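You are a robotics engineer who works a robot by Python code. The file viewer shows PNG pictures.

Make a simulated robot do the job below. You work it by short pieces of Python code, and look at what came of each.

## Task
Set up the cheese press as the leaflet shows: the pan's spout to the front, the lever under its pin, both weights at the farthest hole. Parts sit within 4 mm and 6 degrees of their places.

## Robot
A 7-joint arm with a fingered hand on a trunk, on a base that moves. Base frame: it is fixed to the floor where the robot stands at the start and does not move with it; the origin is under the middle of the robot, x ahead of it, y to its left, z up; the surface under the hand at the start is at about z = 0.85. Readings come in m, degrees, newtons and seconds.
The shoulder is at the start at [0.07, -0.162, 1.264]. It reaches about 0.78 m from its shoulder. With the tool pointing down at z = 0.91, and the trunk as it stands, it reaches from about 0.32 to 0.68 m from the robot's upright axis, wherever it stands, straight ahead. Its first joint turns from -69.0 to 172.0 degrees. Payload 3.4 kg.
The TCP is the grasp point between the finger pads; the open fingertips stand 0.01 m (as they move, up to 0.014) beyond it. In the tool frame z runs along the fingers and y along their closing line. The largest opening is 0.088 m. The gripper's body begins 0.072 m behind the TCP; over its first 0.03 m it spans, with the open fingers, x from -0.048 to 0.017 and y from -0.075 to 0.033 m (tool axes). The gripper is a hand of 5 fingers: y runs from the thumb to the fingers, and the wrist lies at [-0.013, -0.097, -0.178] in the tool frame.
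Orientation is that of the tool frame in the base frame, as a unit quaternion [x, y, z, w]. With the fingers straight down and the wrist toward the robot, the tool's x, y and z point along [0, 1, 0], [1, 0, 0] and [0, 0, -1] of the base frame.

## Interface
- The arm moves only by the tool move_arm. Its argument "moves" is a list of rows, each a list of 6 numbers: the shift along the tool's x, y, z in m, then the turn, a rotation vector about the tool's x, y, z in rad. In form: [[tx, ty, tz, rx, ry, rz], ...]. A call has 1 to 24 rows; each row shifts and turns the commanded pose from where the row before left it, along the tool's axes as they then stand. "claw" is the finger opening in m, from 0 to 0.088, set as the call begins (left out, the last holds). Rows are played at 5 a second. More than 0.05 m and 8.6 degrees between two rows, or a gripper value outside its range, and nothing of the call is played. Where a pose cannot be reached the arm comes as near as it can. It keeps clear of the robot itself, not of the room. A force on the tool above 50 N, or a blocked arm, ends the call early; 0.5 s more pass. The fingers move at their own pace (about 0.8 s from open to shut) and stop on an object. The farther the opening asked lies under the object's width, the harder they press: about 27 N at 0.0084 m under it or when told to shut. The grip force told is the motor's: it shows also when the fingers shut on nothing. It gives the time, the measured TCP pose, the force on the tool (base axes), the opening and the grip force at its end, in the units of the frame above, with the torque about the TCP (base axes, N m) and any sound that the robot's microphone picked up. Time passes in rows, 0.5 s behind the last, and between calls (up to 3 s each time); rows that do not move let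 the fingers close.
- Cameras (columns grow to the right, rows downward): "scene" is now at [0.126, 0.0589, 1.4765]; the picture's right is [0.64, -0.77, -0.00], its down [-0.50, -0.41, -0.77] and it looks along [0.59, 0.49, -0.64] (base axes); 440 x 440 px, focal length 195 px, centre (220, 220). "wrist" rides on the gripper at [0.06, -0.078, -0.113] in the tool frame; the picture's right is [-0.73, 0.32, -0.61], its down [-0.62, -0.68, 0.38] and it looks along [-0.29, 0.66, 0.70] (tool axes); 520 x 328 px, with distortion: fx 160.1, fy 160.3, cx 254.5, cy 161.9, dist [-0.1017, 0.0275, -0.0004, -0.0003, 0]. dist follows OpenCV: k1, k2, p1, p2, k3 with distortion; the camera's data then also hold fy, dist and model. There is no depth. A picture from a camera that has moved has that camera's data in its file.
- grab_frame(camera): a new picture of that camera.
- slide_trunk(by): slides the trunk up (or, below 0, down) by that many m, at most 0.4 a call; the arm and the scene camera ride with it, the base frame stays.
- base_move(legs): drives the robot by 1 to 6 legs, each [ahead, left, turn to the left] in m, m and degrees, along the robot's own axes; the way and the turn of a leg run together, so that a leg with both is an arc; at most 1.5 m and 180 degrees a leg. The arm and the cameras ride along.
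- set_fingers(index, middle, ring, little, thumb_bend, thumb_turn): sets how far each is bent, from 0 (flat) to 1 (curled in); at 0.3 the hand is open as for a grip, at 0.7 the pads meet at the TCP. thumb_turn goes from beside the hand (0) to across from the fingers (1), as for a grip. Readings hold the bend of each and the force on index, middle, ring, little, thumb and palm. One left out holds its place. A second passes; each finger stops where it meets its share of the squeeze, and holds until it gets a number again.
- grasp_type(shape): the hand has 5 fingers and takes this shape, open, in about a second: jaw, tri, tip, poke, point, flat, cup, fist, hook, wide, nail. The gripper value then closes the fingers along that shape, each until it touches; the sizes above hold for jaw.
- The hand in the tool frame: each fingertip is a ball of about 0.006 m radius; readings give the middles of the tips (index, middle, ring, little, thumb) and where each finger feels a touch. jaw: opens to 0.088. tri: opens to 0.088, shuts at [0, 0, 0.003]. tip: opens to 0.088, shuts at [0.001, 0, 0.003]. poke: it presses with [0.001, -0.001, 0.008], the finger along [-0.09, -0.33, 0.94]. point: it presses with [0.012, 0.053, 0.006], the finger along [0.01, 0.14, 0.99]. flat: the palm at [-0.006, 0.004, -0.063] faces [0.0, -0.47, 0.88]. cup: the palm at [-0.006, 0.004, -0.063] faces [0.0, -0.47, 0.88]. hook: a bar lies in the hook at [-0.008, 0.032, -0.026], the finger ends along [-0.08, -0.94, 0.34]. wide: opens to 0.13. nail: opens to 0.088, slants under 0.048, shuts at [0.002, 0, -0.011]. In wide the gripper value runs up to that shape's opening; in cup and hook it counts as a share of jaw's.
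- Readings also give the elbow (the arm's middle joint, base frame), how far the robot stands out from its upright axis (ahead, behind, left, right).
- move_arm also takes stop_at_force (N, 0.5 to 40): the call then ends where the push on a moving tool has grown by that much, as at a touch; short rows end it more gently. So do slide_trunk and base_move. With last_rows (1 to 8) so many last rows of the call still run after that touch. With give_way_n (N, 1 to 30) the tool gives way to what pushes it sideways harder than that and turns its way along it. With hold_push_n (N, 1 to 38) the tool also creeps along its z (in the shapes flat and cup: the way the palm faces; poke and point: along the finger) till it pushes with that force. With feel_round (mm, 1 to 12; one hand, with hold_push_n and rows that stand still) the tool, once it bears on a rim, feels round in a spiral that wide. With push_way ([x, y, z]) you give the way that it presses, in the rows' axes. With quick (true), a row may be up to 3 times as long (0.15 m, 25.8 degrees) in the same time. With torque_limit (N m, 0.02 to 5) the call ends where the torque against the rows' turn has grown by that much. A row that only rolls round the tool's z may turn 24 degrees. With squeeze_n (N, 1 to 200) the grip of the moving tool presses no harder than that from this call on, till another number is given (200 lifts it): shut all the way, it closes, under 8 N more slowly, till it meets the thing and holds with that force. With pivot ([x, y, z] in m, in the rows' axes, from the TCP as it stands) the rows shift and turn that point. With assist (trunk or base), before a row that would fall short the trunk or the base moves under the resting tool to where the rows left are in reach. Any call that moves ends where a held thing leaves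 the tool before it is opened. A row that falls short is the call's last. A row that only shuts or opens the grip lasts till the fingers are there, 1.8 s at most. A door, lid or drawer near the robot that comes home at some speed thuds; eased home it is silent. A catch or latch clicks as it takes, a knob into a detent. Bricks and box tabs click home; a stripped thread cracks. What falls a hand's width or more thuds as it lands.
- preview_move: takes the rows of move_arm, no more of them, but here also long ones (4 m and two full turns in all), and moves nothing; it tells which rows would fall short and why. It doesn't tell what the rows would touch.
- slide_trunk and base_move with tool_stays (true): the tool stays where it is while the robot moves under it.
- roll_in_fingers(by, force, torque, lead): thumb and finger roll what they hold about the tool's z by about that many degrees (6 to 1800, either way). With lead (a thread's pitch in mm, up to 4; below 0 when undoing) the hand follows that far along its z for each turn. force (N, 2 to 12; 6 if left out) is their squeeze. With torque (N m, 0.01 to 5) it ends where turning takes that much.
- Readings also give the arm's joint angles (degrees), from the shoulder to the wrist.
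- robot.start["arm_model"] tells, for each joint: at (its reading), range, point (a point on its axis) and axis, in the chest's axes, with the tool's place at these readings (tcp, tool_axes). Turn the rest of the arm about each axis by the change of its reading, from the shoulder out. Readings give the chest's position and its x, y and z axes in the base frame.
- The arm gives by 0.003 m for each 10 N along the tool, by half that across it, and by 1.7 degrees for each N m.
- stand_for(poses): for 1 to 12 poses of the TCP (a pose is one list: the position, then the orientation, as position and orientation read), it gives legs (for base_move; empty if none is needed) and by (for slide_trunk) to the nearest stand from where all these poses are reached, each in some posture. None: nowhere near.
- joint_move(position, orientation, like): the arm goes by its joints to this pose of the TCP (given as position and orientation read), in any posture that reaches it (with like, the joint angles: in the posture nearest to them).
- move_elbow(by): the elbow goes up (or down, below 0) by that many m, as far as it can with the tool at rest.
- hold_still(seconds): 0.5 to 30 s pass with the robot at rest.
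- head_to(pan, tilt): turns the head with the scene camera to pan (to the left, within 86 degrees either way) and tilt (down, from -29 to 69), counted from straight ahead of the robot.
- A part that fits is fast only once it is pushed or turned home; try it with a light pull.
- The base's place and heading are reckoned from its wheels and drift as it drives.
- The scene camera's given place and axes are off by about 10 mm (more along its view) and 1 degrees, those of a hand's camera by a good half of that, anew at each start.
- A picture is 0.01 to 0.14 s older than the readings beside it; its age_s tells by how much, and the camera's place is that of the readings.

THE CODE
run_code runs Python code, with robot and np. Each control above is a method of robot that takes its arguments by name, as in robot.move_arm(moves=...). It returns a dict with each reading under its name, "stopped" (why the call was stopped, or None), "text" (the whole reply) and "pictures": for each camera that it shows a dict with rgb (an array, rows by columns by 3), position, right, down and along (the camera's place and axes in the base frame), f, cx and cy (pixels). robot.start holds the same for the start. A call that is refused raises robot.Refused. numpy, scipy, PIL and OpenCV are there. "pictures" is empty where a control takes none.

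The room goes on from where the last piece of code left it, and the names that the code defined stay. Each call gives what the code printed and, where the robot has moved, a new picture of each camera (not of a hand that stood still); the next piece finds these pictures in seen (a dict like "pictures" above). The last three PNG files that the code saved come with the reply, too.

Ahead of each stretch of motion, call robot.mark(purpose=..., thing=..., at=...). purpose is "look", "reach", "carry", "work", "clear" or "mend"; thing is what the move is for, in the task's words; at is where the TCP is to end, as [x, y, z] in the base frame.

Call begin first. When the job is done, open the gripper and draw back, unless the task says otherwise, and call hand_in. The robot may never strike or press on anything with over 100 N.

Request:
begin()

```text
The code runs in /workdir/runs/start0.
time: 0.0
position: [0.5877, -0.1868, 1.1378]
orientation: [0.707, 0.707, 0.0, -0.002]
force: [0.3, -0.4, 0.0]
wrist_torque: [0.0, 0.0, -0.01]
width: 0.0876
grip_force: 0.2
shape: jaw
bend: [0.3, 0.3, 0.3, 0.3, 0.3, 0.97]
finger forces: [0.1, 0.0, 0.1, 0.1, 0.1, 0.1]
fingertips: [[0.0047, 0.0492, 0.0015], [-0.0087, 0.0497, 0.0036], [-0.023, 0.05, 0.0001], [-0.0357, 0.0482, -0.0164], [0.0001, -0.0501, 0.0005]]
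joint angles: [88.7, 47.5, -77.6, 96.4, -117.4, 76.7, -130.7]
elbow: [0.299, -0.3721, 1.2629]
trunk travel left (down, up): [-0.75, 0.19]
robot x, y, heading: [0.0002, -0.002, -0.3]
stands out: [0.651, 0.261, 0.261, 0.443]
chest position: [0.0008, -0.0025, 1.264]
chest axes: [[1.0, 0.0, -0.001], [0.0, 1.0, 0.0017], [0.001, -0.0017, 1.0]]
head pan, tilt: [39.5, 39.9]
at 0 s; pictures: scene, wrist
```

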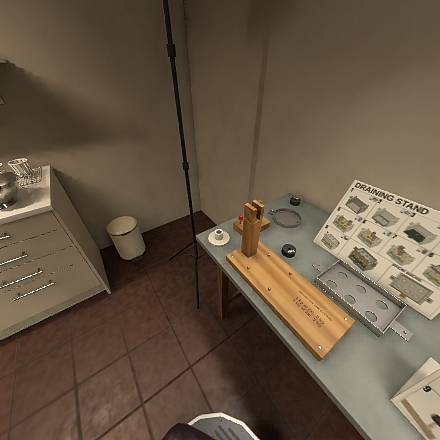

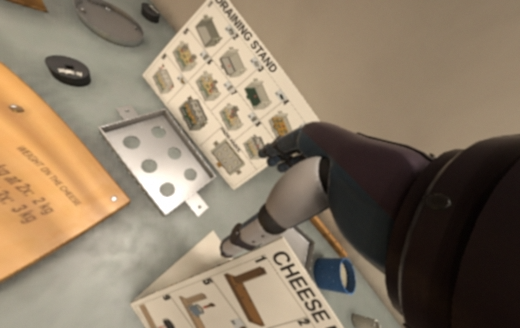

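```python
import cv2, json
from PIL import Image
print(robot.start.keys())
for k,v in robot.start.items():
    if k!='pictures': print(k, v)
for k,p in robot.start['pictures'].items():
    print(k,{a:b for a,b in p.items() if a!='rgb'})
def save(img,name,scale=2,crop=None):
    if crop is not None:
        x0,y0,x1,y1=crop; img=img[y0:y1,x0:x1]
    im=Image.fromarray(np.ascontiguousarray(img)); im=im.resize((int(im.width*scale),int(im.height*scale)),Image.LANCZOS); im.save(name)
save(robot.start['pictures']['scene']['rgb'],'a.png',4,(180,150,440,440))
save(robot.start['pictures']['wrist']['rgb'],'b.png',2.5)
```

```text
dict_keys(['stopped', 'text', 'time', 'position', 'orientation', 'force', 'wrist_torque', 'width', 'grip_force', 'shape', 'bend', 'finger forces', 'fingertips', 'joint angles', 'elbow', 'trunk travel left (down, up)', 'robot x, y, heading', 'stands out', 'chest position', 'chest axes', 'head pan, tilt', 'pictures', 'arm_model'])
stopped None
text time: 0.0
position: [0.5877, -0.1868, 1.1378]
orientation: [0.707, 0.707, 0.0, -0.002]
force: [0.3, -0.4, 0.0]
wrist_torque: [0.0, 0.0, -0.01]
width: 0.0876
grip_force: 0.2
shape: jaw
bend: [0.3, 0.3, 0.3, 0.3, 0.3, 0.97]
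finger forces: [0.1, 0.0, 0.1, 0.1, 0.1, 0.1]
fingertips: [[0.0047, 0.0492, 0.0015], [-0.0087, 0.0497, 0.0036], [-0.023, 0.05, 0.0001], [-0.0357, 0.0482, -0.0164], [0.0001, -0.0501, 0.0005]]
joint angles: [88.7, 47.5, -77.6, 96.4, -117.4, 76.7, -130.7]
elbow: [0.299, -0.3721, 1.2629]
trunk travel left (down, up): [-0.75, 0.19]
robot x, y, heading: [0.0002, -0.002, -0.3]
stands out: [0.651, 0.261, 0.261, 0.443]
chest position: [0.0008, -0.0025, 1.264]
chest axes: [[1.0, 0.0, -0.001], [0.0, 1.0, 0.0017], [0.001, -0.0017, 1.0]]
head pan, tilt: [39.5, 39.9]
time 0.0
position [0.5877, -0.1868, 1.1378]
orientation [0.707, 0.707, 0.0, -0.002]
force [0.3, -0.4, 0.0]
wrist_torque [0.0, 0.0, -0.01]
width 0.0876
grip_force 0.2
shape jaw
bend [0.3, 0.3, 0.3, 0.3, 0.3, 0.97]
finger forces [0.1, 0.0, 0.1, 0.1, 0.1, 0.1]
fingertips [[0.0047, 0.0492, 0.0015], [-0.0087, 0.0497, 0.0036], [-0.023, 0.05, 0.0001], [-0.0357, 0.0482, -0.0164], [0.0001, -0.0501, 0.0005]]
joint angles [88.7, 47.5, -77.6, 96.4, -117.4, 76.7, -130.7]
elbow [0.299, -0.3721, 1.2629]
trunk travel left (down, up) [-0.75, 0.19]
robot x, y, heading [0.0002, -0.002, -0.3]
stands out [0.651, 0.261, 0.261, 0.443]
chest position [0.0008, -0.0025, 1.264]
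chest axes [[1.0, 0.0, -0.001], [0.0, 1.0, 0.0017], [0.001, -0.0017, 1.0]]
head pan, tilt [39.5, 39.9]
arm_model {'at': [88.66, 47.48, -77.64, 96.37, -117.41, 76.71, -130.68], 'range': [[-66.0, 170.0], [-23.0, 147.0], [-147.0, 147.0], [2.0, 144.0], [-164.0, 164.0], [-81.0, 81.0], [-172.0, 172.0]], 'point': [[0.0688, -0.0929, 0.0002], [0.0688, -0.1595, 0.0003], [0.1314, -0.2278, -0.0009], [0.2982, -0.3683, 0.0017], [0.3735, -0.3254, 0.0183], [0.4881, -0.1944, 0.0533], [0.5212, -0.1945, 0.0094]], 'axis': [[0.0, -1.0, 0.0017], [-0.0225, -0.0017, -0.9997], [0.6757, -0.737, -0.0139], [-0.1357, -0.143, 0.9804], [0.6451, 0.7383, 0.197], [-0.6051, 0.651, -0.4584], [0.6024, -0.0021, -0.7982]], 'slides': [False, False, False, False, False, False, False], 'tcp': [0.5851, -0.1822, -0.1245], 'tool_axes': [[0.0003, 1.0, -0.0024], [1.0, -0.0003, 0.0008], [0.0008, -0.0024, -1.0]]}
scene {'position': array([0.126 , 0.0589, 1.4765]), 'right': array([ 0.6356, -0.772 , -0.002 ]), 'down': array([-0.4957, -0.4062, -0.7676]), 'along': array([ 0.5918,  0.4889, -0.6409]), 'f': 194.8, 'cx': 220.0, 'cy': 220.0, 'age_s': 0.089}
wrist {'position': array([ 0.5093, -0.1265,  1.2502]), 'right': array([ 0.3234, -0.7262,  0.6067]), 'down': array([-0.6817, -0.6236, -0.3828]), 'along': array([ 0.6563, -0.2897, -0.6966]), 'f': 160.1, 'cx': 254.5, 'cy': 161.9, 'fy': 160.3, 'dist': array([-0.1017,  0.0275, -0.0004, -0.0003,  0.    ]), 'model': 'radial', 'age_s': 0.092}
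at 0 s; pictures: a.png, b.png
```

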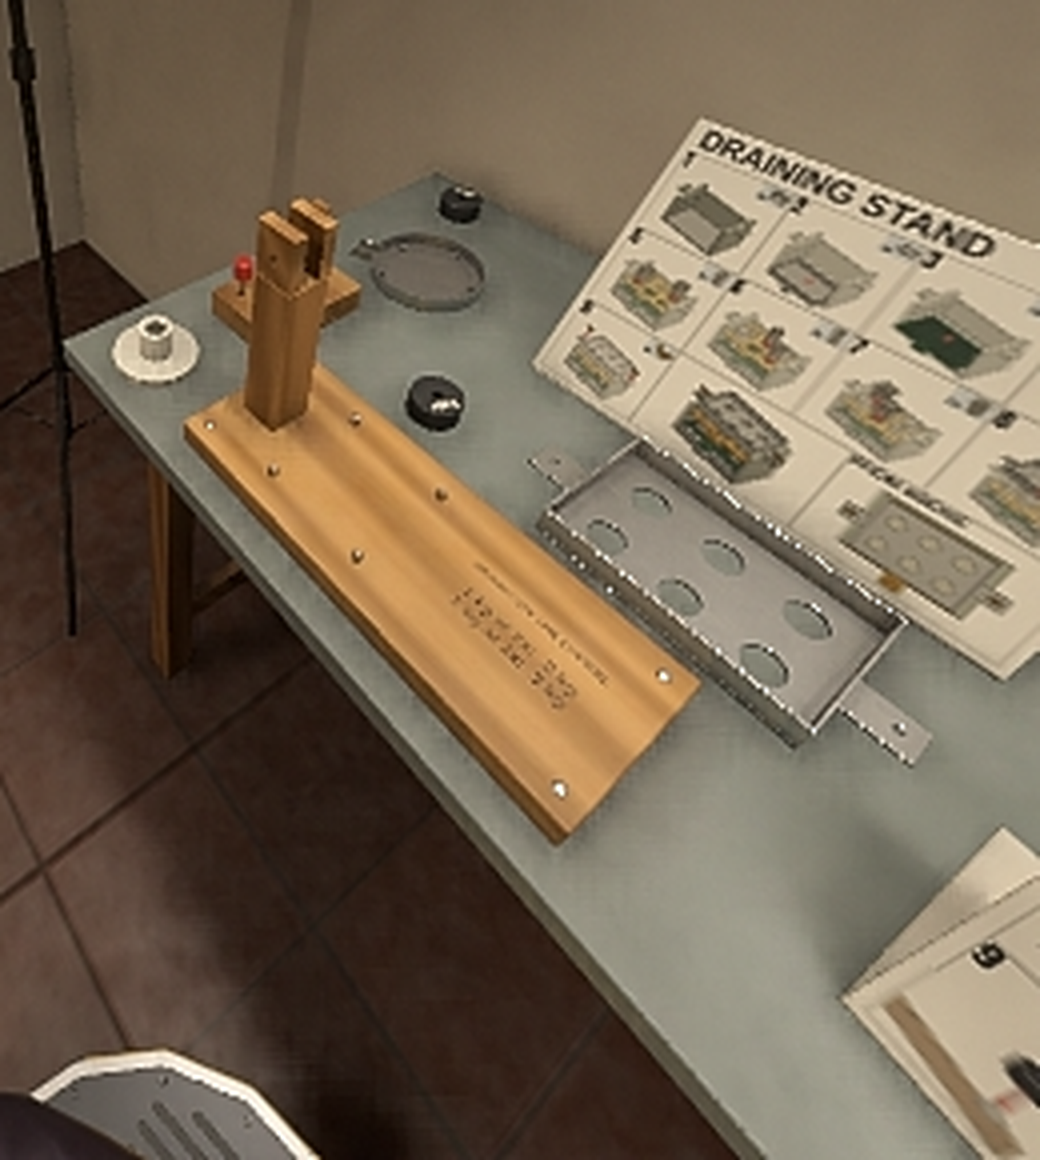

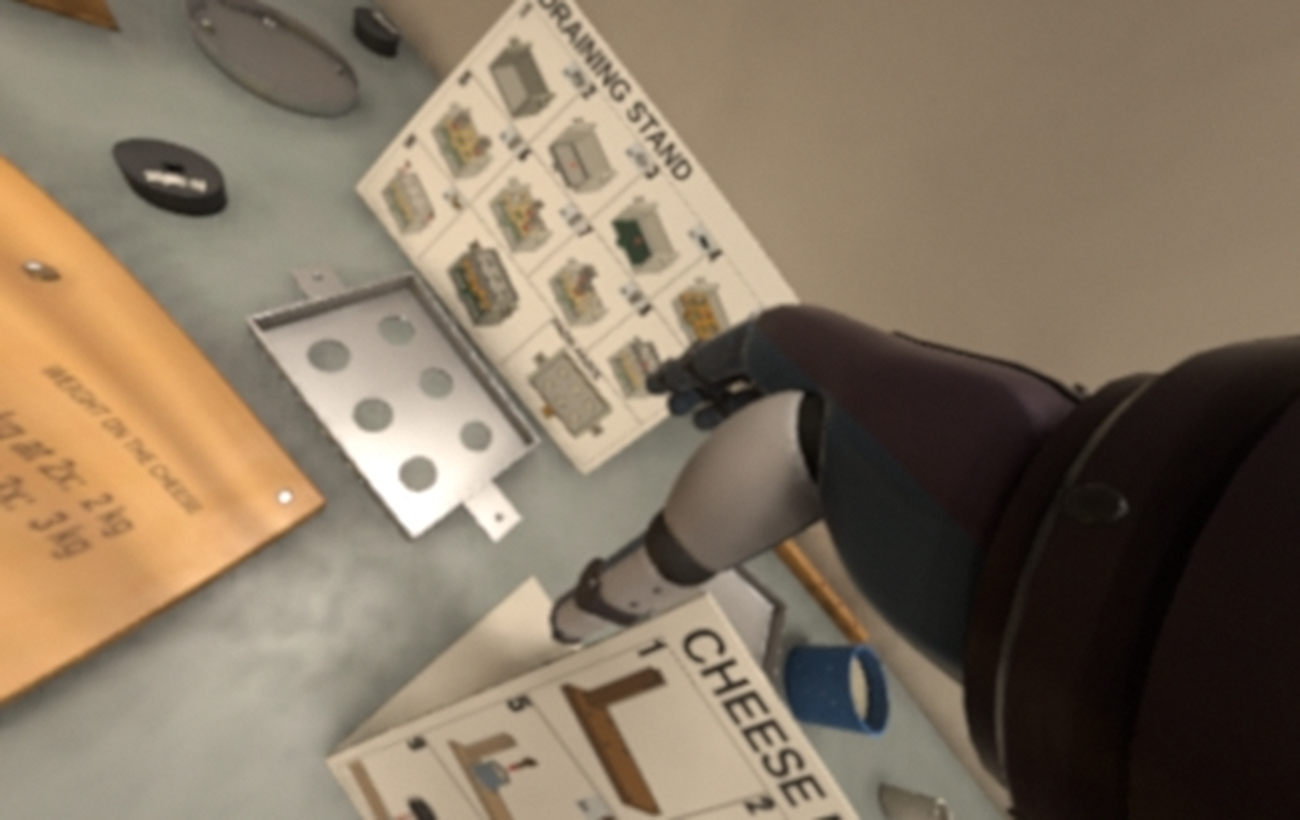

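```python
robot.mark(purpose="look", thing="cheese press leaflet", at=[0.5877,-0.1868,1.1378])
r=robot.head_to(pan=-30, tilt=40)
print(r['text'])
```

```text
time: 1.8
position: [0.5875, -0.1863, 1.1381]
orientation: [0.707, 0.707, 0.0, -0.002]
force: [0.8, 0.5, -0.5]
wrist_torque: [0.01, 0.0, 0.0]
width: 0.0876
grip_force: 0.1
shape: jaw
bend: [0.3, 0.3, 0.3, 0.3, 0.3, 0.97]
finger forces: [0.0, 0.0, 0.0, 0.0, 0.1, 0.0]
fingertips: [[0.0047, 0.0492, 0.0015], [-0.0087, 0.0497, 0.0036], [-0.023, 0.05, 0.0001], [-0.0357, 0.0482, -0.0164], [0.0001, -0.0501, 0.0005]]
joint angles: [88.7, 47.4, -77.6, 96.4, -117.3, 76.8, -130.6]
elbow: [0.3023, -0.3682, 1.2624]
trunk travel left (down, up): [-0.75, 0.19]
robot x, y, heading: [0.0002, -0.002, -0.3]
stands out: [0.651, 0.261, 0.261, 0.443]
chest position: [0.0008, -0.0026, 1.264]
chest axes: [[1.0, 0.0, -0.001], [0.0, 1.0, 0.0018], [0.001, -0.0018, 1.0]]
head pan, tilt: [-30.0, 40.0]
at 2 s; pictures: scene, wrist
```

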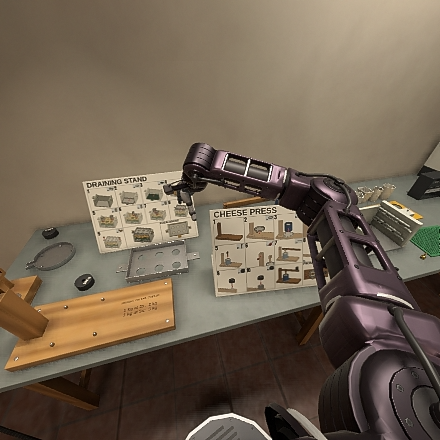

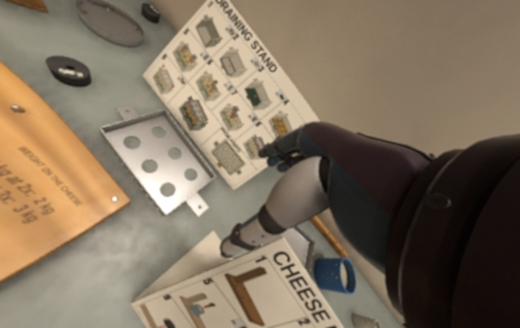

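```python
S1=seen['scene']
print({a:b for a,b in S1.items() if a!='rgb'})
def multi(cam,n=8):
    fr=[robot.grab_frame(camera=cam) for i in range(n)]
    p=dict(fr[-1]['pictures'][cam])
    p['rgb']=np.clip(np.mean([f['pictures'][cam]['rgb'].astype(float) for f in fr],0)+.5,0,255).astype(np.uint8)
    return p
S1=multi('scene',6)
save(S1['rgb'],'a.png',9,(200,195,330,305))
save(S1['rgb'],'b.png',3,(0,130,440,400))
```

```text
{'position': array([ 0.135 , -0.0509,  1.4761]), 'right': array([-0.4997, -0.8662, -0.0011]), 'down': array([-0.5576,  0.3226, -0.7649]), 'along': array([ 0.6629, -0.3816, -0.6442]), 'f': 194.8, 'cx': 220.0, 'cy': 220.0, 'age_s': 0.103}
at 2 s; pictures: a.png, b.png
```

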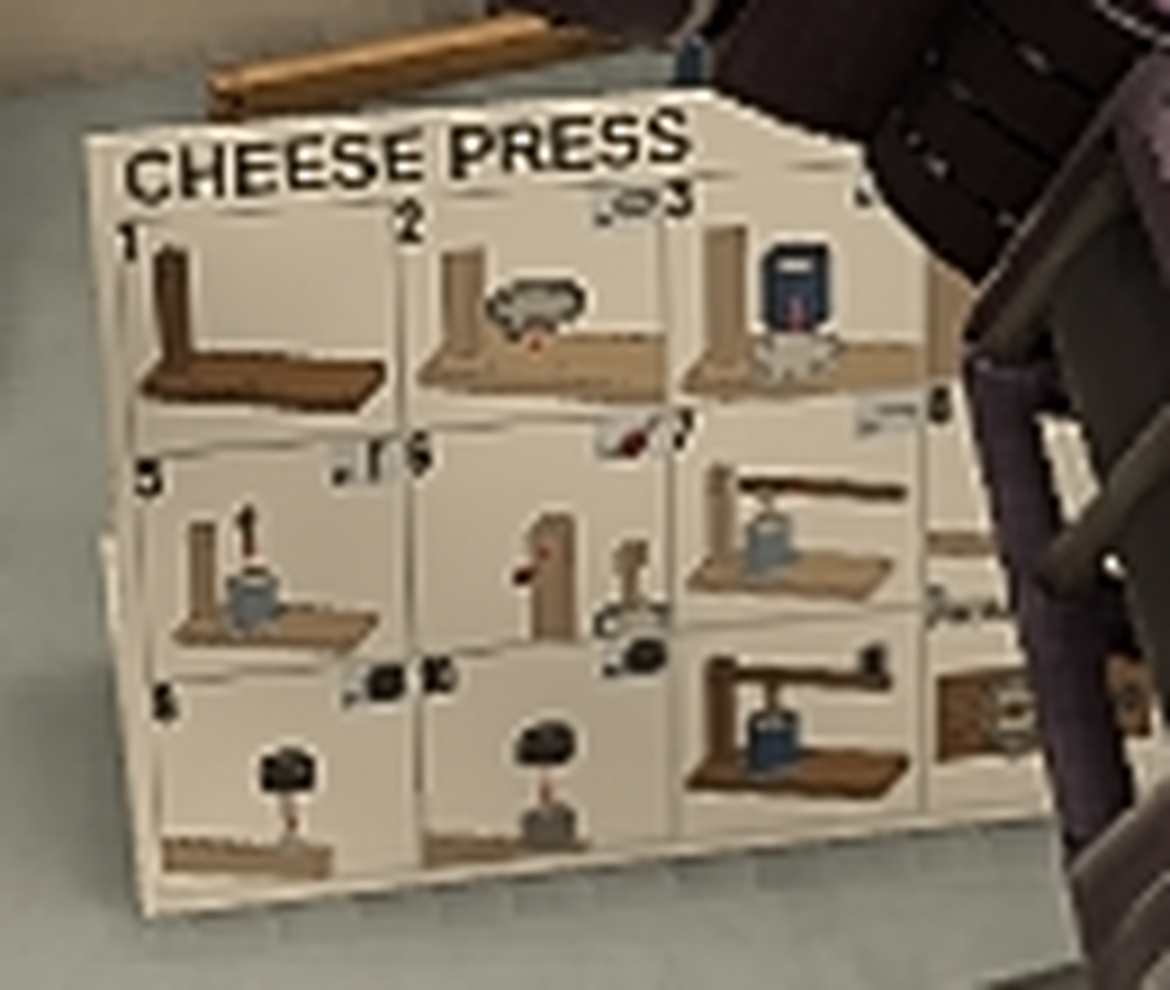

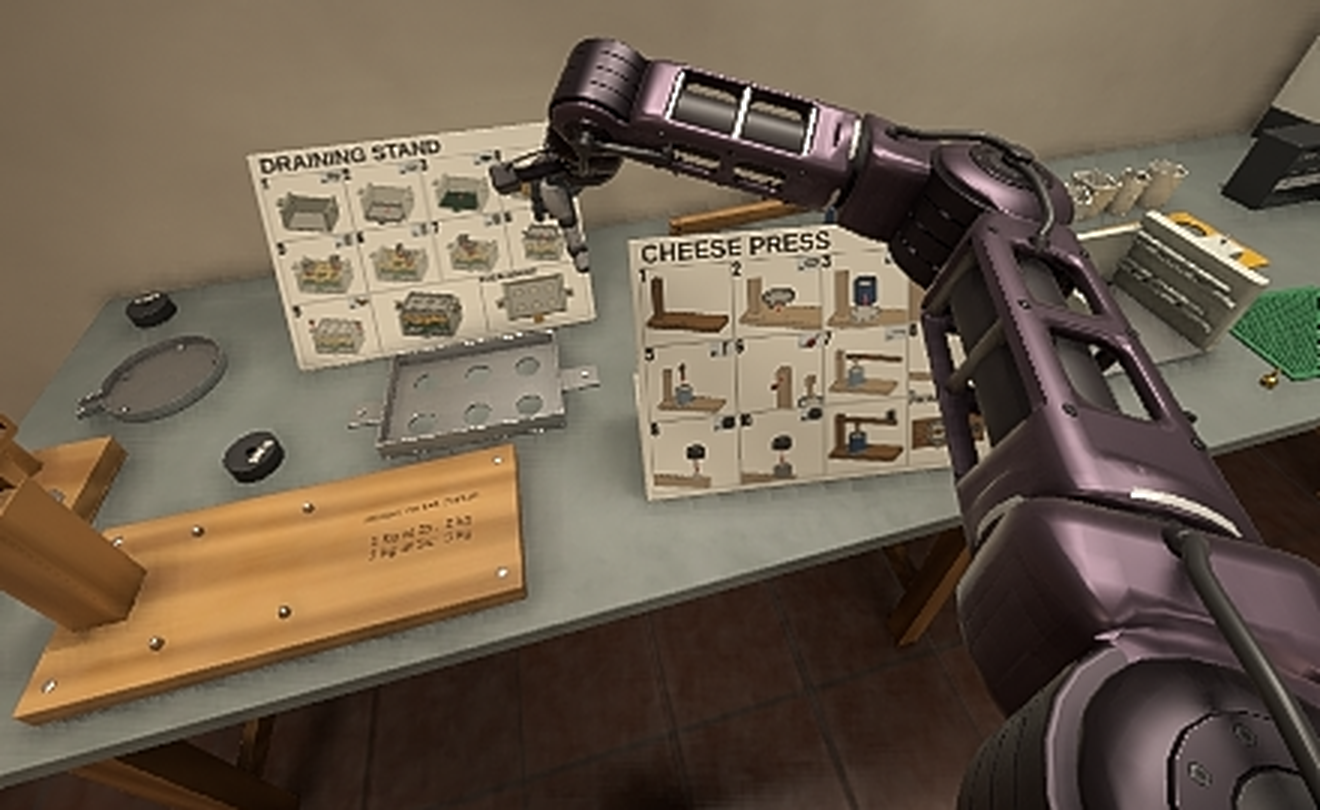

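```python
from scipy.spatial.transform import Rotation as Rot
np.set_printoptions(precision=4,suppress=True,linewidth=150)
S0=robot.start['pictures']['scene']; W0=robot.start['pictures']['wrist']
def ray(p,u,v):
    if 'dist' in p:
        K=np.array([[p['f'],0,p['cx']],[0,p['fy'],p['cy']],[0,0,1]])
        x,y=cv2.undistortPointsIter(np.array([[[u,v]]],float),K,np.array(p['dist']),None,None,(cv2.TERM_CRITERIA_COUNT|cv2.TERM_CRITERIA_EPS,100,1e-9))[0,0]
    else:
        x,y=(u-p['cx'])/p['f'],(v-p['cy'])/p['f']
    d=x*np.array(p['right'])+y*np.array(p['down'])+np.array(p['along'])
    return np.array(p['position']),d/np.linalg.norm(d)
def hit(p,u,v,z):
    o,d=ray(p,u,v); return o+d*(z-o[2])/d[2]
def proj(p,P):
    P=np.atleast_2d(P)-np.array(p['position'])
    Z=P@np.array(p['along']); x=P@np.array(p['right'])/Z; y=P@np.array(p['down'])/Z
    if 'dist' in p:
        k1,k2,p1,p2,k3=p['dist']; r2=x*x+y*y; s=1+k1*r2+k2*r2*r2+k3*r2**3
        x,y=x*s+2*p1*x*y+p2*(r2+2*x*x), y*s+p1*(r2+2*y*y)+2*p2*x*y
        return np.c_[p['cx']+p['f']*x,p['cy']+p['fy']*y]
    return np.c_[p['cx']+p['f']*x,p['cy']+p['f']*y]
def tri(obs):
    A=np.zeros((3,3));b=np.zeros(3);rs=[]
    for p,u,v in obs:
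        o,d=ray(p,u,v);M=np.eye(3)-np.outer(d,d);A+=M;b+=M@o;rs.append((o,M))
    X=np.linalg.solve(A,b)
    return X,[round(float(np.linalg.norm(M@(X-o))),4) for o,M in rs]
def c0(x,y): return (180+x/4,150+y/4)
def c1(x,y): return (x/3,130+y/3)
for n,(x,y,z) in dict(follower=(155,352,.855),pinhead=(243,268,.91),pan=(428,272,.86),w1=(437,398,.87),w2=(460,200,.87),post=(277,428,.87),stud1=(273,470,.875),stud2=(355,419,.875),stud3=(440,494,.875),stud4=(357,556,.875),cornerL=(65,345,.85),cornerB=(435,173,.85),bfl=(186,428,.87),bfr=(568,830,.87),bbr=(700,682,.87)).items():
    print(n,hit(S0,*c0(x,y),z))
for n,(x,y,z) in dict(pan=(163,378,.86),w1=(254,452,.87),w2=(150,305,.87),stud1=(157,643,.875),stud2=(198,531,.875),stud3=(308,508,.875),stud4=(285,611,.875),lfl=(648,498,.85),lfr=(950,470,.85),lever=(672,225,.865),lever2=(790,203,.865),edge1=(0,778,.85),edge2=(950,515,.85),bk=(640,215,.85),dl=(302,370,.85),dr=(596,320,.85)).items():
    print(n,hit(S1,*c1(x,y),z))
print('mould',hit(W0,800/2.5,680/2.5,.85))
print('lever',hit(W0,860/2.5,635/2.5,.86))
print('leaflet TL',tri([(S1,*c1(628,240)),(W0,708/2.5,592/2.5)]))
print('leaflet BL',tri([(S1,*c1(648,498)),(W0,328/2.5,760/2.5)]))
print('drain BL',tri([(S1,*c1(302,370)),(W0,358/2.5,188/2.5),(S0,*c0(535,365))]))
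print('drain TL',tri([(S1,*c1(247,155)),(S0,*c0(700,119))]))
print('screw',tri([(S1,*c1(498,461)),(W0,286/2.5,496/2.5),(S0,*c0(664,677))]))
```

```text
follower [0.5992 0.4573 0.855 ]
pinhead [0.7266 0.4306 0.91  ]
pan [0.9194 0.2803 0.86  ]
w1 [0.7204 0.1813 0.87  ]
w2 [1.0822 0.3104 0.87  ]
post [0.5831 0.2869 0.87  ]
stud1 [0.5349 0.2607 0.875 ]
stud2 [0.6379 0.2314 0.875 ]
stud3 [0.6087 0.1294 0.875 ]
stud4 [0.506  0.1576 0.875 ]
cornerL [0.5465 0.5471 0.85  ]
cornerB [1.1591 0.377  0.85  ]
bfl [0.526  0.3564 0.87  ]
bfr [ 0.4205 -0.0446  0.87  ]
bbr [ 0.5796 -0.0904  0.87  ]
pan [0.9083 0.2747 0.86  ]
w1 [0.71   0.1695 0.87  ]
w2 [1.0723 0.2954 0.87  ]
stud1 [0.5266 0.2518 0.875 ]
stud2 [0.6287 0.2221 0.875 ]
stud3 [0.5987 0.12   0.875 ]
stud4 [0.498 0.149 0.875]
lfl [ 0.4376 -0.209   0.85  ]
lfr [ 0.2898 -0.5351  0.85  ]
lever [ 0.8612 -0.4938  0.865 ]
lever2 [ 0.8108 -0.7218  0.865 ]
edge1 [0.4905 0.369  0.85  ]
edge2 [ 0.2525 -0.4894  0.85  ]
bk [ 0.9365 -0.4692  0.85  ]
dl [0.8413 0.1142 0.85  ]
dr [ 0.7262 -0.2796  0.85  ]
mould [ 0.6772 -0.7231  0.85  ]
lever [ 0.805  -0.8822  0.86  ]
leaflet TL (array([ 0.5875, -0.2717,  1.0955]), [0.0001, 0.0001])
leaflet BL (array([ 0.4369, -0.2031,  0.8518]), [0.0053, 0.0053])
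drain BL (array([0.8324, 0.1176, 0.8687]), [0.0105, 0.009, 0.0025])
drain TL (array([1.0883, 0.0907, 1.0625]), [0.0035, 0.0035])
screw (array([ 0.5569, -0.0676,  0.8777]), [0.0098, 0.0074, 0.0033])
at 2 s; pictures: none, as the robot has not moved
```

```python
th=np.radians(-15.8)
def Rz(a): return Rot.from_euler('z',a,degrees=True).as_matrix()
RT=Rz(-15.8)
T=lambda P:(np.array(P)@RT)      # base->table
B=lambda P:(np.array(P)@RT.T)    # table->base
for n,(u,v) in dict(tripodfoot=(198,308),tripodfoot2=(168,260),leg=(222,319),bin=(135,260),cab=(110,293),cab2=(0,340),wallcorner=(201,210)).items():
    print(n,T(hit(S0,u,v,0)))
print('leg right',T(hit(S1,*c1(905,645),0)))
print('base rim',hit(S1,225,413,0.2),hit(S0,215,413,0.2), tri([(S1,218,413),(S0,222,413)]))
save(S0['rgb'],'a.png',12,(205,190,310,265))
save(S1['rgb'],'b.png',12,(0,220,105,310))
save(S1['rgb'],'c.png',5,(130,340,330,440))
```

```text
tripodfoot [0.3714 0.7764 0.    ]
tripodfoot2 [0.3674 1.3412 0.    ]
leg [0.4755 0.6044 0.    ]
bin [ 0.1098  1.5204 -0.    ]
cab [-0.1575  1.295   0.    ]
cab2 [-0.8479  1.3545  0.    ]
wallcorner [1.026  1.8445 0.    ]
leg right [ 0.4537 -0.651   0.    ]
base rim [ 0.2239 -0.1275  0.2   ] [0.2028 0.1557 0.2   ] (array([ 0.0375, -0.0066,  2.647 ]), [0.001, 0.001])
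at 2 s; pictures: a.png, b.png, c.png
```

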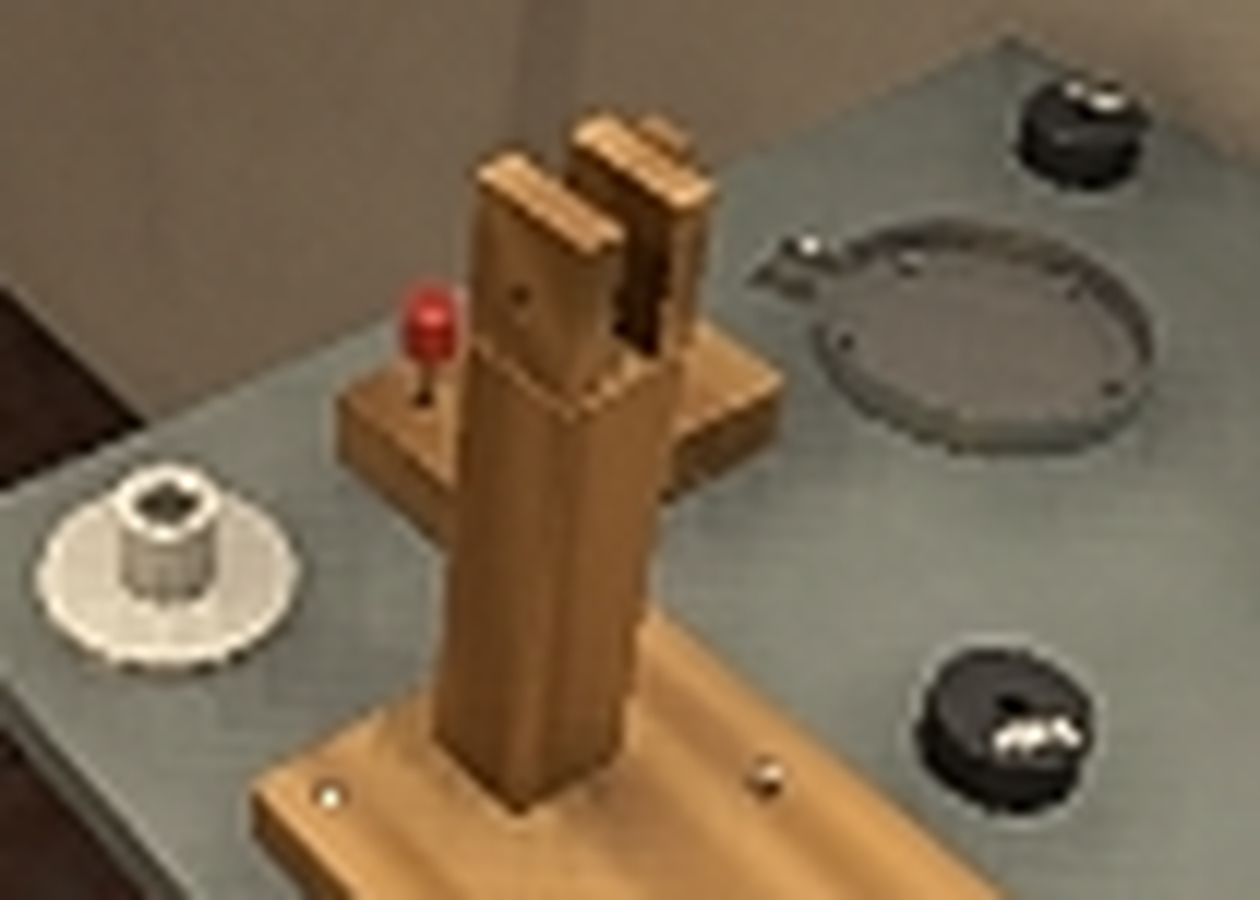

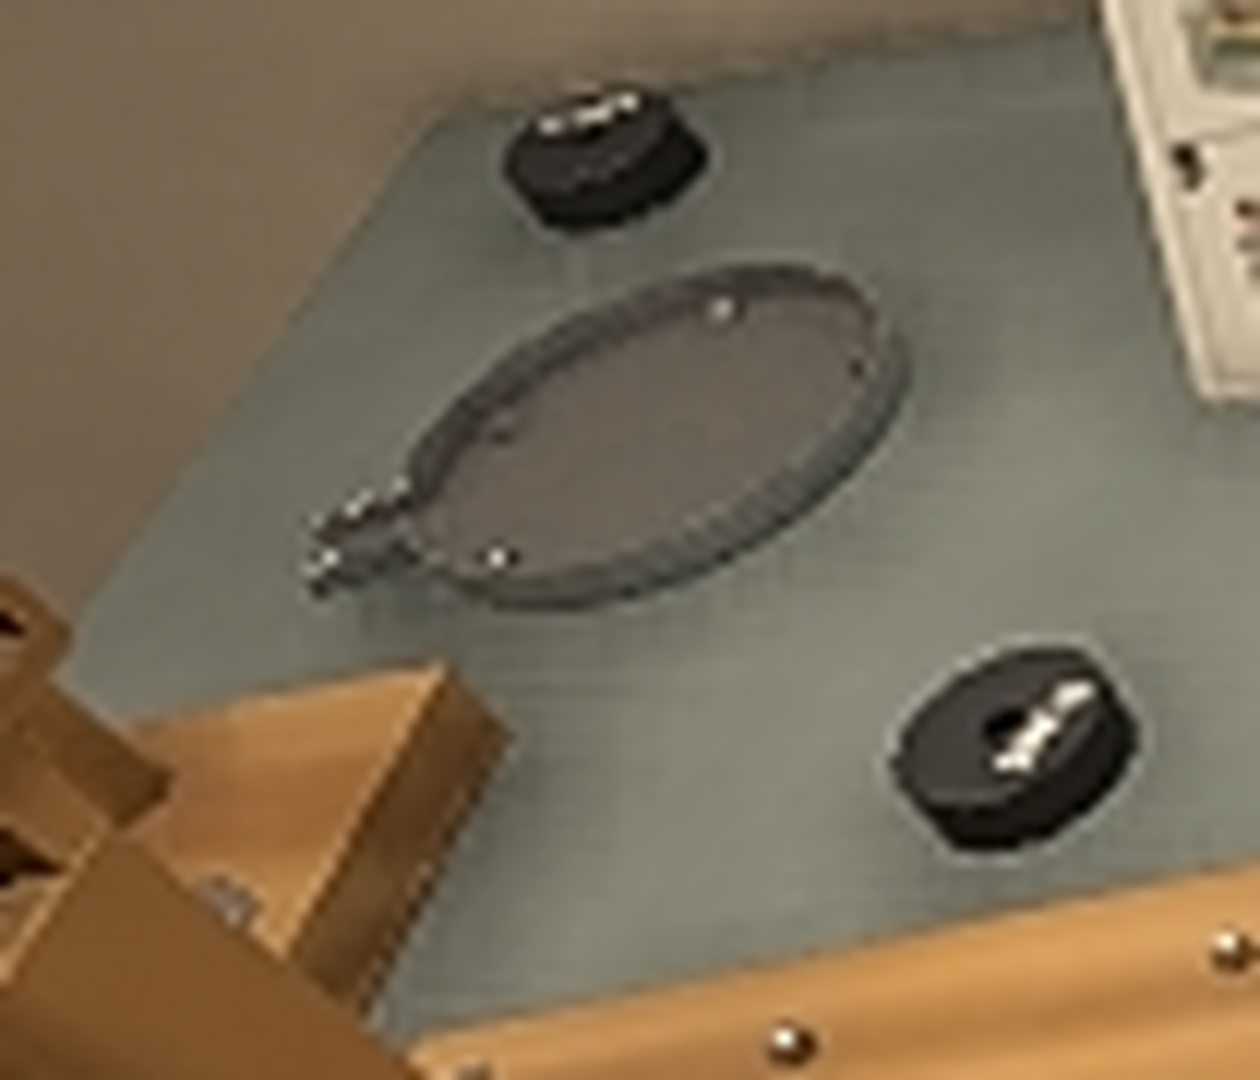

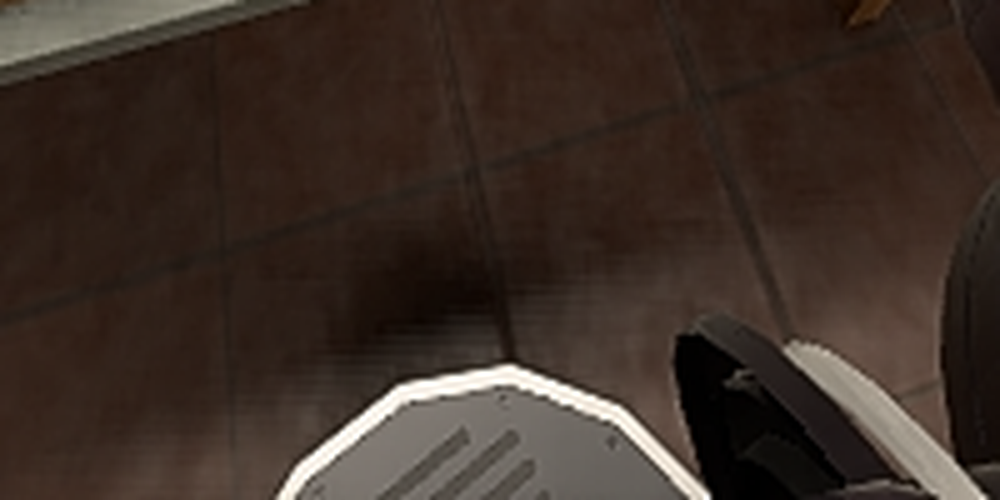

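```python
from scipy.optimize import least_squares
AM=robot.start['arm_model']
Q0=np.array(AM['at']); AP=np.array(AM['point']); AX=np.array(AM['axis']); AX=AX/np.linalg.norm(AX,axis=1)[:,None]; RNG=np.array(AM['range'])
def fk(q):
    R=np.eye(3); t=np.zeros(3); pts=[]
    for i in range(7):
        pts.append(R@AP[i]+t)
        Ri=Rot.from_rotvec(AX[i]*np.radians(q[i]-Q0[i])).as_matrix()
        t=t+R@(AP[i]-Ri@AP[i]); R=R@Ri
    return R@np.array(AM['tcp'])+t, R@np.array(AM['tool_axes']).T, np.array(pts)
print(fk(Q0))
def ca(x,y): return (205+x/12,190+y/12)
def cb(x,y): return (x/12,220+y/12)
pb=hit(S0,*ca(520,812),0.872); print('post near corner',T(pb),T(hit(S0,*ca(435,740),.872)),T(hit(S0,*ca(622,755),.872)))
def vert(p,u,v,xy):
    o,d=ray(p,u,v); s=np.dot(np.array(xy[:2])-o[:2],d[:2])/np.dot(d[:2],d[:2]); return o+s*d
print('top',T(vert(S0,*ca(597,250),pb)),'shoulder',T(vert(S0,*ca(575,412),pb)))
def circ(P):
    P=np.array(P)[:,:2]; A=np.c_[2*P,np.ones(len(P))]; s=np.linalg.lstsq(A,(P**2).sum(1),rcond=None)[0]; r=np.sqrt(s[2]+s[0]**2+s[1]**2); return s[:2],r,np.linalg.norm(P-s[:2],axis=1)-r
print(circ([T(hit(S1,*cb(*q),0.864)) for q in [(408,480),(480,385),(600,308),(760,262),(850,285),(885,345),(830,450),(700,535),(540,580),(450,560)]]))
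print('spout',T(hit(S1,*cb(310,550),.862)),T(hit(S0,*ca(775,262),.862)))
print(circ([T(hit(S0,*ca(*q),0.864)) for q in [(860,235),(950,215),(1060,240),(1140,300),(1152,360),(1100,412),(1000,425),(900,400),(825,340)]]))
for q in [(340,400),(785,380),(705,325)]: print('holder',T(hit(S0,*ca(*q),.88)))
print(T(hit(S1,*cb(440,662),.88)),T(hit(S1,*cb(515,735),.85)))
```

```text
(array([ 0.5851, -0.1822, -0.1245]), array([[ 0.0003,  1.    ,  0.0008],
       [ 1.    , -0.0003, -0.0024],
       [-0.0024,  0.0008, -1.    ]]), array([[ 0.0688, -0.0929,  0.0002],
       [ 0.0688, -0.1595,  0.0003],
       [ 0.1314, -0.2278, -0.0009],
       [ 0.2982, -0.3683,  0.0017],
       [ 0.3735, -0.3254,  0.0183],
       [ 0.4881, -0.1944,  0.0533],
       [ 0.5212, -0.1945,  0.0094]]))
post near corner [0.4765 0.4332 0.872 ] [0.4733 0.4729 0.872 ] [0.5206 0.432  0.872 ]
top [0.476  0.4337 1.1026] shoulder [0.4762 0.4335 1.0458]
(array([0.8044, 0.5103]), np.float64(0.06819551199045343), array([ 0.0006,  0.0004,  0.0005,  0.0013, -0.0023, -0.0012,  0.002 ,  0.0009,  0.0001, -0.0025]))
spout [0.7698 0.5974 0.862 ] [0.7718 0.604  0.862 ]
(array([0.8133, 0.5272]), np.float64(0.06994410584701621), array([-0.0023,  0.0008,  0.0011,  0.0006, -0.0011, -0.0009,  0.0001,  0.0013,  0.0004]))
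holder [0.5486 0.6231 0.88  ]
holder [0.6998 0.5325 0.88  ]
holder [0.6984 0.5754 0.88  ]
[0.6953 0.5221 0.88  ] [0.688  0.5153 0.85  ]
at 2 s; pictures: none, as the robot has not moved
```

```python
RD=np.array([[0,1,0],[1,0,0],[0,0,-1.]])  # columns: tool axes, fingers down, heading 0
def Rtool(head,pitch=0,roll=0):
    # heading of tool y about z; pitch>0 tips fingers toward the heading; roll about tool y
    return Rz(head)@RD@Rot.from_euler('x',-pitch,degrees=True).as_matrix()@Rot.from_euler('y',roll,degrees=True).as_matrix()
print(Rtool(0,30))
def ik(p,R,q0=None,w=0.002):
    q0=Q0 if q0 is None else np.array(q0,float)
    q0=np.clip(q0,RNG[:,0]+.5,RNG[:,1]-.5)
    mid=RNG.mean(1); half=(RNG[:,1]-RNG[:,0])/2
    def f(q):
        pp,RR,_=fk(q)
        return np.r_[(pp-p)*10,Rot.from_matrix(RR@R.T).as_rotvec(),w*np.radians(q-q0),0.01*((q-mid)/half)**5]
    s=least_squares(f,q0,bounds=(RNG[:,0],RNG[:,1]),x_scale=50)
    pp,RR,pts=fk(s.x)
    return s.x,np.linalg.norm(pp-p),np.degrees(Rot.from_matrix(RR@R.T).magnitude()),pts
def test(st,p,R,q0=None,name=''):
    # st=(a,l,heading,chest z) in table frame
    Rc=Rz(st[2]); o=np.array([st[0],st[1],st[3]])
    q,e,ea,pts=ik(Rc.T@(np.array(p)-o),Rc.T@R,q0)
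    print(name,np.round(q),'err %.4f %.1f'%(e,ea),'elbow',np.round(Rc@pts[3]+o,3),'wrist',np.round(Rc@pts[5]+o,3))
    return q
for st in [(0.10,0.45,0,1.264),(0.10,0.45,0,1.18),(0.10,0.42,15,1.2),(0.12,0.40,25,1.2)]:
    print(st)
    q=test(st,(0.756,0.473,0.862),Rtool(35),name='pick')
    q=test(st,(0.70,0.42,0.95),Rtool(55),q,name='mid')
    q=test(st,(0.51,0.272,0.885),Rtool(101),q,name='place')
```

```text
[[ 0.     0.866  0.5  ]
 [ 1.     0.     0.   ]
 [ 0.     0.5   -0.866]]
(0.1, 0.45, 0, 1.264)
pick [  72.    2. -113.   35.  -90.   23. -172.] err 0.0034 4.5 elbow [0.459 0.306 1.157] wrist [0.667 0.413 1.037]
mid [  93.   23. -126.   77.  -90.   19. -172.] err 0.0030 7.4 elbow [0.463 0.193 1.262] wrist [0.629 0.345 1.125]
place [  92.   52. -147.   97. -164.  -24. -153.] err 0.0098 19.7 elbow [0.372 0.057 1.248] wrist [0.49  0.148 1.032]
(0.1, 0.45, 0, 1.18)
pick [  81.    8. -106.   47.  -91.   34. -172.] err 0.0002 0.4 elbow [0.473 0.273 1.122] wrist [0.683 0.408 1.04 ]
mid [  98.   28. -115.   83.  -90.   32. -172.] err 0.0032 7.9 elbow [0.453 0.169 1.209] wrist [0.628 0.345 1.125]
place [ 111.   57. -147.  127. -136.   20. -172.] err 0.0166 29.2 elbow [0.347 0.041 1.225] wrist [0.445 0.219 1.059]
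(0.1, 0.42, 15, 1.2)
pick [  80.   28. -108.   63. -105.   32. -152.] err 0.0000 0.0 elbow [0.51  0.24  1.144] wrist [0.684 0.407 1.04 ]
mid [  99.   45. -119.   89.  -90.   30. -172.] err 0.0012 2.9 elbow [0.487 0.151 1.223] wrist [0.645 0.338 1.127]
place [ 109.   75. -147.  132. -138.   31. -172.] err 0.0192 28.0 elbow [0.378 0.025 1.209] wrist [0.455 0.229 1.062]
(0.12, 0.4, 25, 1.2)
pick [  78.   44. -104.   78. -122.   36. -135.] err 0.0000 0.0 elbow [0.546 0.21  1.144] wrist [0.684 0.407 1.04 ]
mid [  93.   61. -109.   99.  -99.   37. -167.] err 0.0000 0.0 elbow [0.515 0.124 1.202] wrist [0.655 0.333 1.128]
place [ -44.  127.  -20.  120. -150.  -24. -156.] err 0.0000 0.0 elbow [0.486 0.118 1.312] wrist [0.541 0.179 1.063]
at 2 s; pictures: none, as the robot has not moved
```

```python
for st in [(0.11,0.36,40,1.264),(0.11,0.30,45,1.264),(0.11,0.25,50,1.264),(0.11,0.30,60,1.264),(0.11,0.20,60,1.264),(0.08,0.20,45,1.264)]:
    print(st)
    q=test(st,(0.75,0.48,0.862),Rtool(28,8),name='pick')
    q=test(st,(0.68,0.40,0.95),Rtool(55,8),q,name='mid')
    q=test(st,(0.50,0.27,0.885),Rtool(94,8),q,name='place')
```

```text
(0.11, 0.36, 40, 1.264)
pick [  45.   54.  -71.   81. -157.   40. -114.] err 0.0000 0.0 elbow [0.532 0.201 1.128] wrist [0.649 0.412 1.025]
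mid [  67.   82.  -97.  107. -128.   21. -147.] err 0.0000 0.0 elbow [0.508 0.091 1.235] wrist [0.621 0.294 1.113]
place [  -7.   99.  -61.  114. -153.  -21. -161.] err 0.0000 0.0 elbow [0.477 0.056 1.289] wrist [0.521 0.151 1.048]
(0.11, 0.3, 45, 1.264)
pick [  56.   52.  -85.   78. -157.   41. -102.] err 0.0000 0.0 elbow [0.556 0.199 1.147] wrist [0.649 0.412 1.025]
mid [  58.   80.  -85.  107. -136.   27. -136.] err 0.0000 0.0 elbow [0.533 0.073 1.224] wrist [0.621 0.294 1.113]
place [  20.   96.  -83.  119. -151.  -11. -160.] err 0.0000 0.0 elbow [0.491 0.017 1.272] wrist [0.521 0.151 1.048]
(0.11, 0.25, 50, 1.264)
pick [  62.   51.  -95.   74. -155.   40.  -95.] err 0.0000 0.0 elbow [0.569 0.203 1.161] wrist [0.649 0.412 1.025]
mid [  53.   79.  -79.  107. -140.   30. -130.] err 0.0000 0.0 elbow [0.551 0.064 1.218] wrist [0.621 0.294 1.113]
place [  64.   96. -122.  122. -148.   -4. -161.] err 0.0000 0.0 elbow [ 0.505 -0.01   1.255] wrist [0.521 0.151 1.048]
(0.11, 0.3, 60, 1.264)
pick [  16.   66.  -39.   86. -160.   42. -108.] err 0.0000 0.0 elbow [0.55  0.194 1.133] wrist [0.649 0.412 1.025]
mid [  78.  101. -113.  111. -146.   18. -124.] err 0.0000 0.0 elbow [0.532 0.096 1.261] wrist [0.621 0.294 1.113]
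place [  66.  112. -135.  117. -151.  -18. -165.] err 0.0000 0.0 elbow [0.487 0.048 1.287] wrist [0.521 0.151 1.048]
(0.11, 0.2, 60, 1.264)
pick [  62.   56.  -96.   72. -154.   40.  -89.] err 0.0000 0.0 elbow [0.577 0.206 1.17 ] wrist [0.649 0.412 1.025]
mid [  39.   85.  -67.  107. -145.   31. -121.] err 0.0000 0.0 elbow [0.568 0.065 1.229] wrist [0.621 0.294 1.113]
place [  90.  105. -146.  123. -151.    1. -157.] err 0.0000 0.0 elbow [ 0.513 -0.026  1.242] wrist [0.521 0.151 1.048]
(0.08, 0.2, 45, 1.264)
pick [  69.   30. -106.   46. -137.   30. -106.] err 0.0000 0.0 elbow [0.518 0.228 1.157] wrist [0.649 0.412 1.025]
mid [  76.   62. -101.   92. -132.   28. -133.] err 0.0000 0.0 elbow [0.54  0.067 1.218] wrist [0.621 0.294 1.113]
place [  91.   79. -143.  116. -147.   -1. -153.] err 0.0000 0.0 elbow [ 0.507 -0.024  1.244] wrist [0.521 0.15  1.048]
at 2 s; pictures: none, as the robot has not moved
```

```python
LAST=[r]
def brief(r):
    LAST[0]=r
    ks=['time','position','force','wrist_torque','width','grip_force','finger forces','joint angles','elbow','robot x, y, heading','trunk travel left (down, up)']
    known=set(robot.start.keys())
    print('stopped:',r['stopped'],'|',' | '.join('%s %s'%(k,r[k]) for k in ks if k in r))
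    ex={k:v for k,v in r.items() if k not in known}
    if ex: print('   extra:',ex)
def leg_to(x,y,h,frm=None):
    x0,y0,h0=frm if frm is not None else LAST[0]['robot x, y, heading']
    d=Rz(-h0)@np.array([x-x0,y-y0,0]); w=h-h0
    wr=np.radians(w); s=1 if abs(wr)<1e-6 else np.sin(wr/2)/(wr/2)
    v=Rz(-w/2)@d/s
    return [float(v[0]),float(v[1]),float(w)]
tgt=B((0.10,0.25,0))
robot.mark(purpose="reach", thing="pan", at=list(B((0.648,0.533,1.138))))
lg=leg_to(tgt[0],tgt[1],45-15.8); print(lg)
r=robot.base_move(legs=[lg]); brief(r)
r=robot.head_to(pan=-24,tilt=48); brief(r)
```

```text
[0.2149993721588389, 0.16943341143114302, 29.5]
stopped: None | time 4.4 | position [0.7681, 0.3245, 1.1372] | force [-0.5, -0.5, -0.3] | wrist_torque [-0.02, -0.02, -0.03] | width 0.0876 | grip_force 0.1 | finger forces [0.0, 0.0, 0.0, 0.0, 0.0, 0.1] | joint angles [88.7, 47.5, -77.6, 96.4, -117.3, 76.7, -130.7] | elbow [0.6023, 0.0253, 1.2663] | robot x, y, heading [0.1618, 0.2091, 28.2] | trunk travel left (down, up) [-0.75, 0.19]
stopped: None | time 5.5 | position [0.7687, 0.3245, 1.1374] | force [0.1, -0.1, 0.0] | wrist_torque [-0.01, 0.01, 0.02] | width 0.0876 | grip_force 0.0 | finger forces [0.0, 0.0, 0.0, 0.1, 0.0, 0.0] | joint angles [88.7, 47.5, -77.6, 96.3, -117.3, 76.7, -130.7] | elbow [0.6023, 0.0253, 1.2663] | robot x, y, heading [0.1618, 0.2091, 28.2] | trunk travel left (down, up) [-0.75, 0.19]
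at 6 s; pictures: scene, wrist
```

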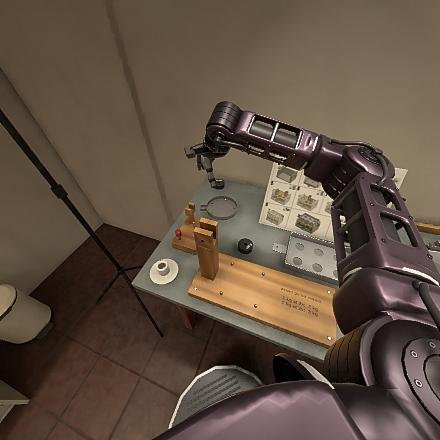

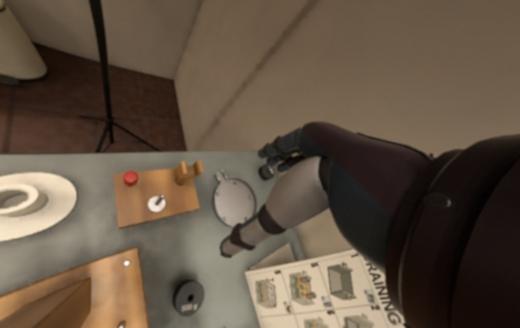

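```python
def multi(cam,n=6):
    fr=[robot.grab_frame(camera=cam) for i in range(n)]
    p=dict(fr[-1]['pictures'][cam])
    p['rgb']=np.clip(np.mean([f['pictures'][cam]['rgb'].astype(float) for f in fr],0)+.5,0,255).astype(np.uint8)
    for k in ['position','orientation','robot x, y, heading','fingertips']:
        if k in fr[-1]: p['r_'+k]=fr[-1][k]
        else: p['r_'+k]=LAST[0][k]
    return p
from PIL import ImageDraw
def zoom(p,name,crop,scale=None,pts=None,lines=None,gain=1.0,gamma=1.0,grid=10):
    x0,y0,x1,y1=crop
    if scale is None: scale=max(1,int(min(1300/(x1-x0),1100/(y1-y0))))
    img=p['rgb'][y0:y1,x0:x1].astype(float)/255
    img=np.clip((img*gain)**gamma,0,1)
    im=Image.fromarray((img*255).astype(np.uint8)).resize(((x1-x0)*scale,(y1-y0)*scale),Image.BICUBIC)
    d=ImageDraw.Draw(im)
    # continuous coordinates: pixel i spans i..i+1
    for x in range((x0//grid+1)*grid,x1,grid):
        d.line([((x-x0)*scale,0),((x-x0)*scale,8)],fill=(255,255,0)); d.text(((x-x0)*scale+2,8),str(x),fill=(255,255,0))
    for y in range((y0//grid+1)*grid,y1,grid):
        d.line([(0,(y-y0)*scale),(8,(y-y0)*scale)],fill=(255,255,0)); d.text((10,(y-y0)*scale-5),str(y),fill=(255,255,0))
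    if pts is not None:
        for u,v in pts:
            X,Y=(u-x0)*scale,(v-y0)*scale; d.line([(X-4,Y),(X+4,Y)],fill=(0,255,0)); d.line([(X,Y-4),(X,Y+4)],fill=(0,255,0))
    if lines is not None:
        for L in lines: d.line([((u-x0)*scale,(v-y0)*scale) for u,v in L],fill=(0,255,255))
    im.save(name); print(name,'origin',x0,y0,'scale',scale)
S2=multi('scene'); W2=multi('wrist')
print(robot.grab_frame(camera='wrist').keys())
zoom(S2,'a.png',(140,170,280,320))
zoom(W2,'b.png',(100,145,280,328))
```

```text
dict_keys(['stopped', 'text', 'taken', 'pictures'])
a.png origin 140 170 scale 7
b.png origin 100 145 scale 6
at 6 s; pictures: a.png, b.png
```

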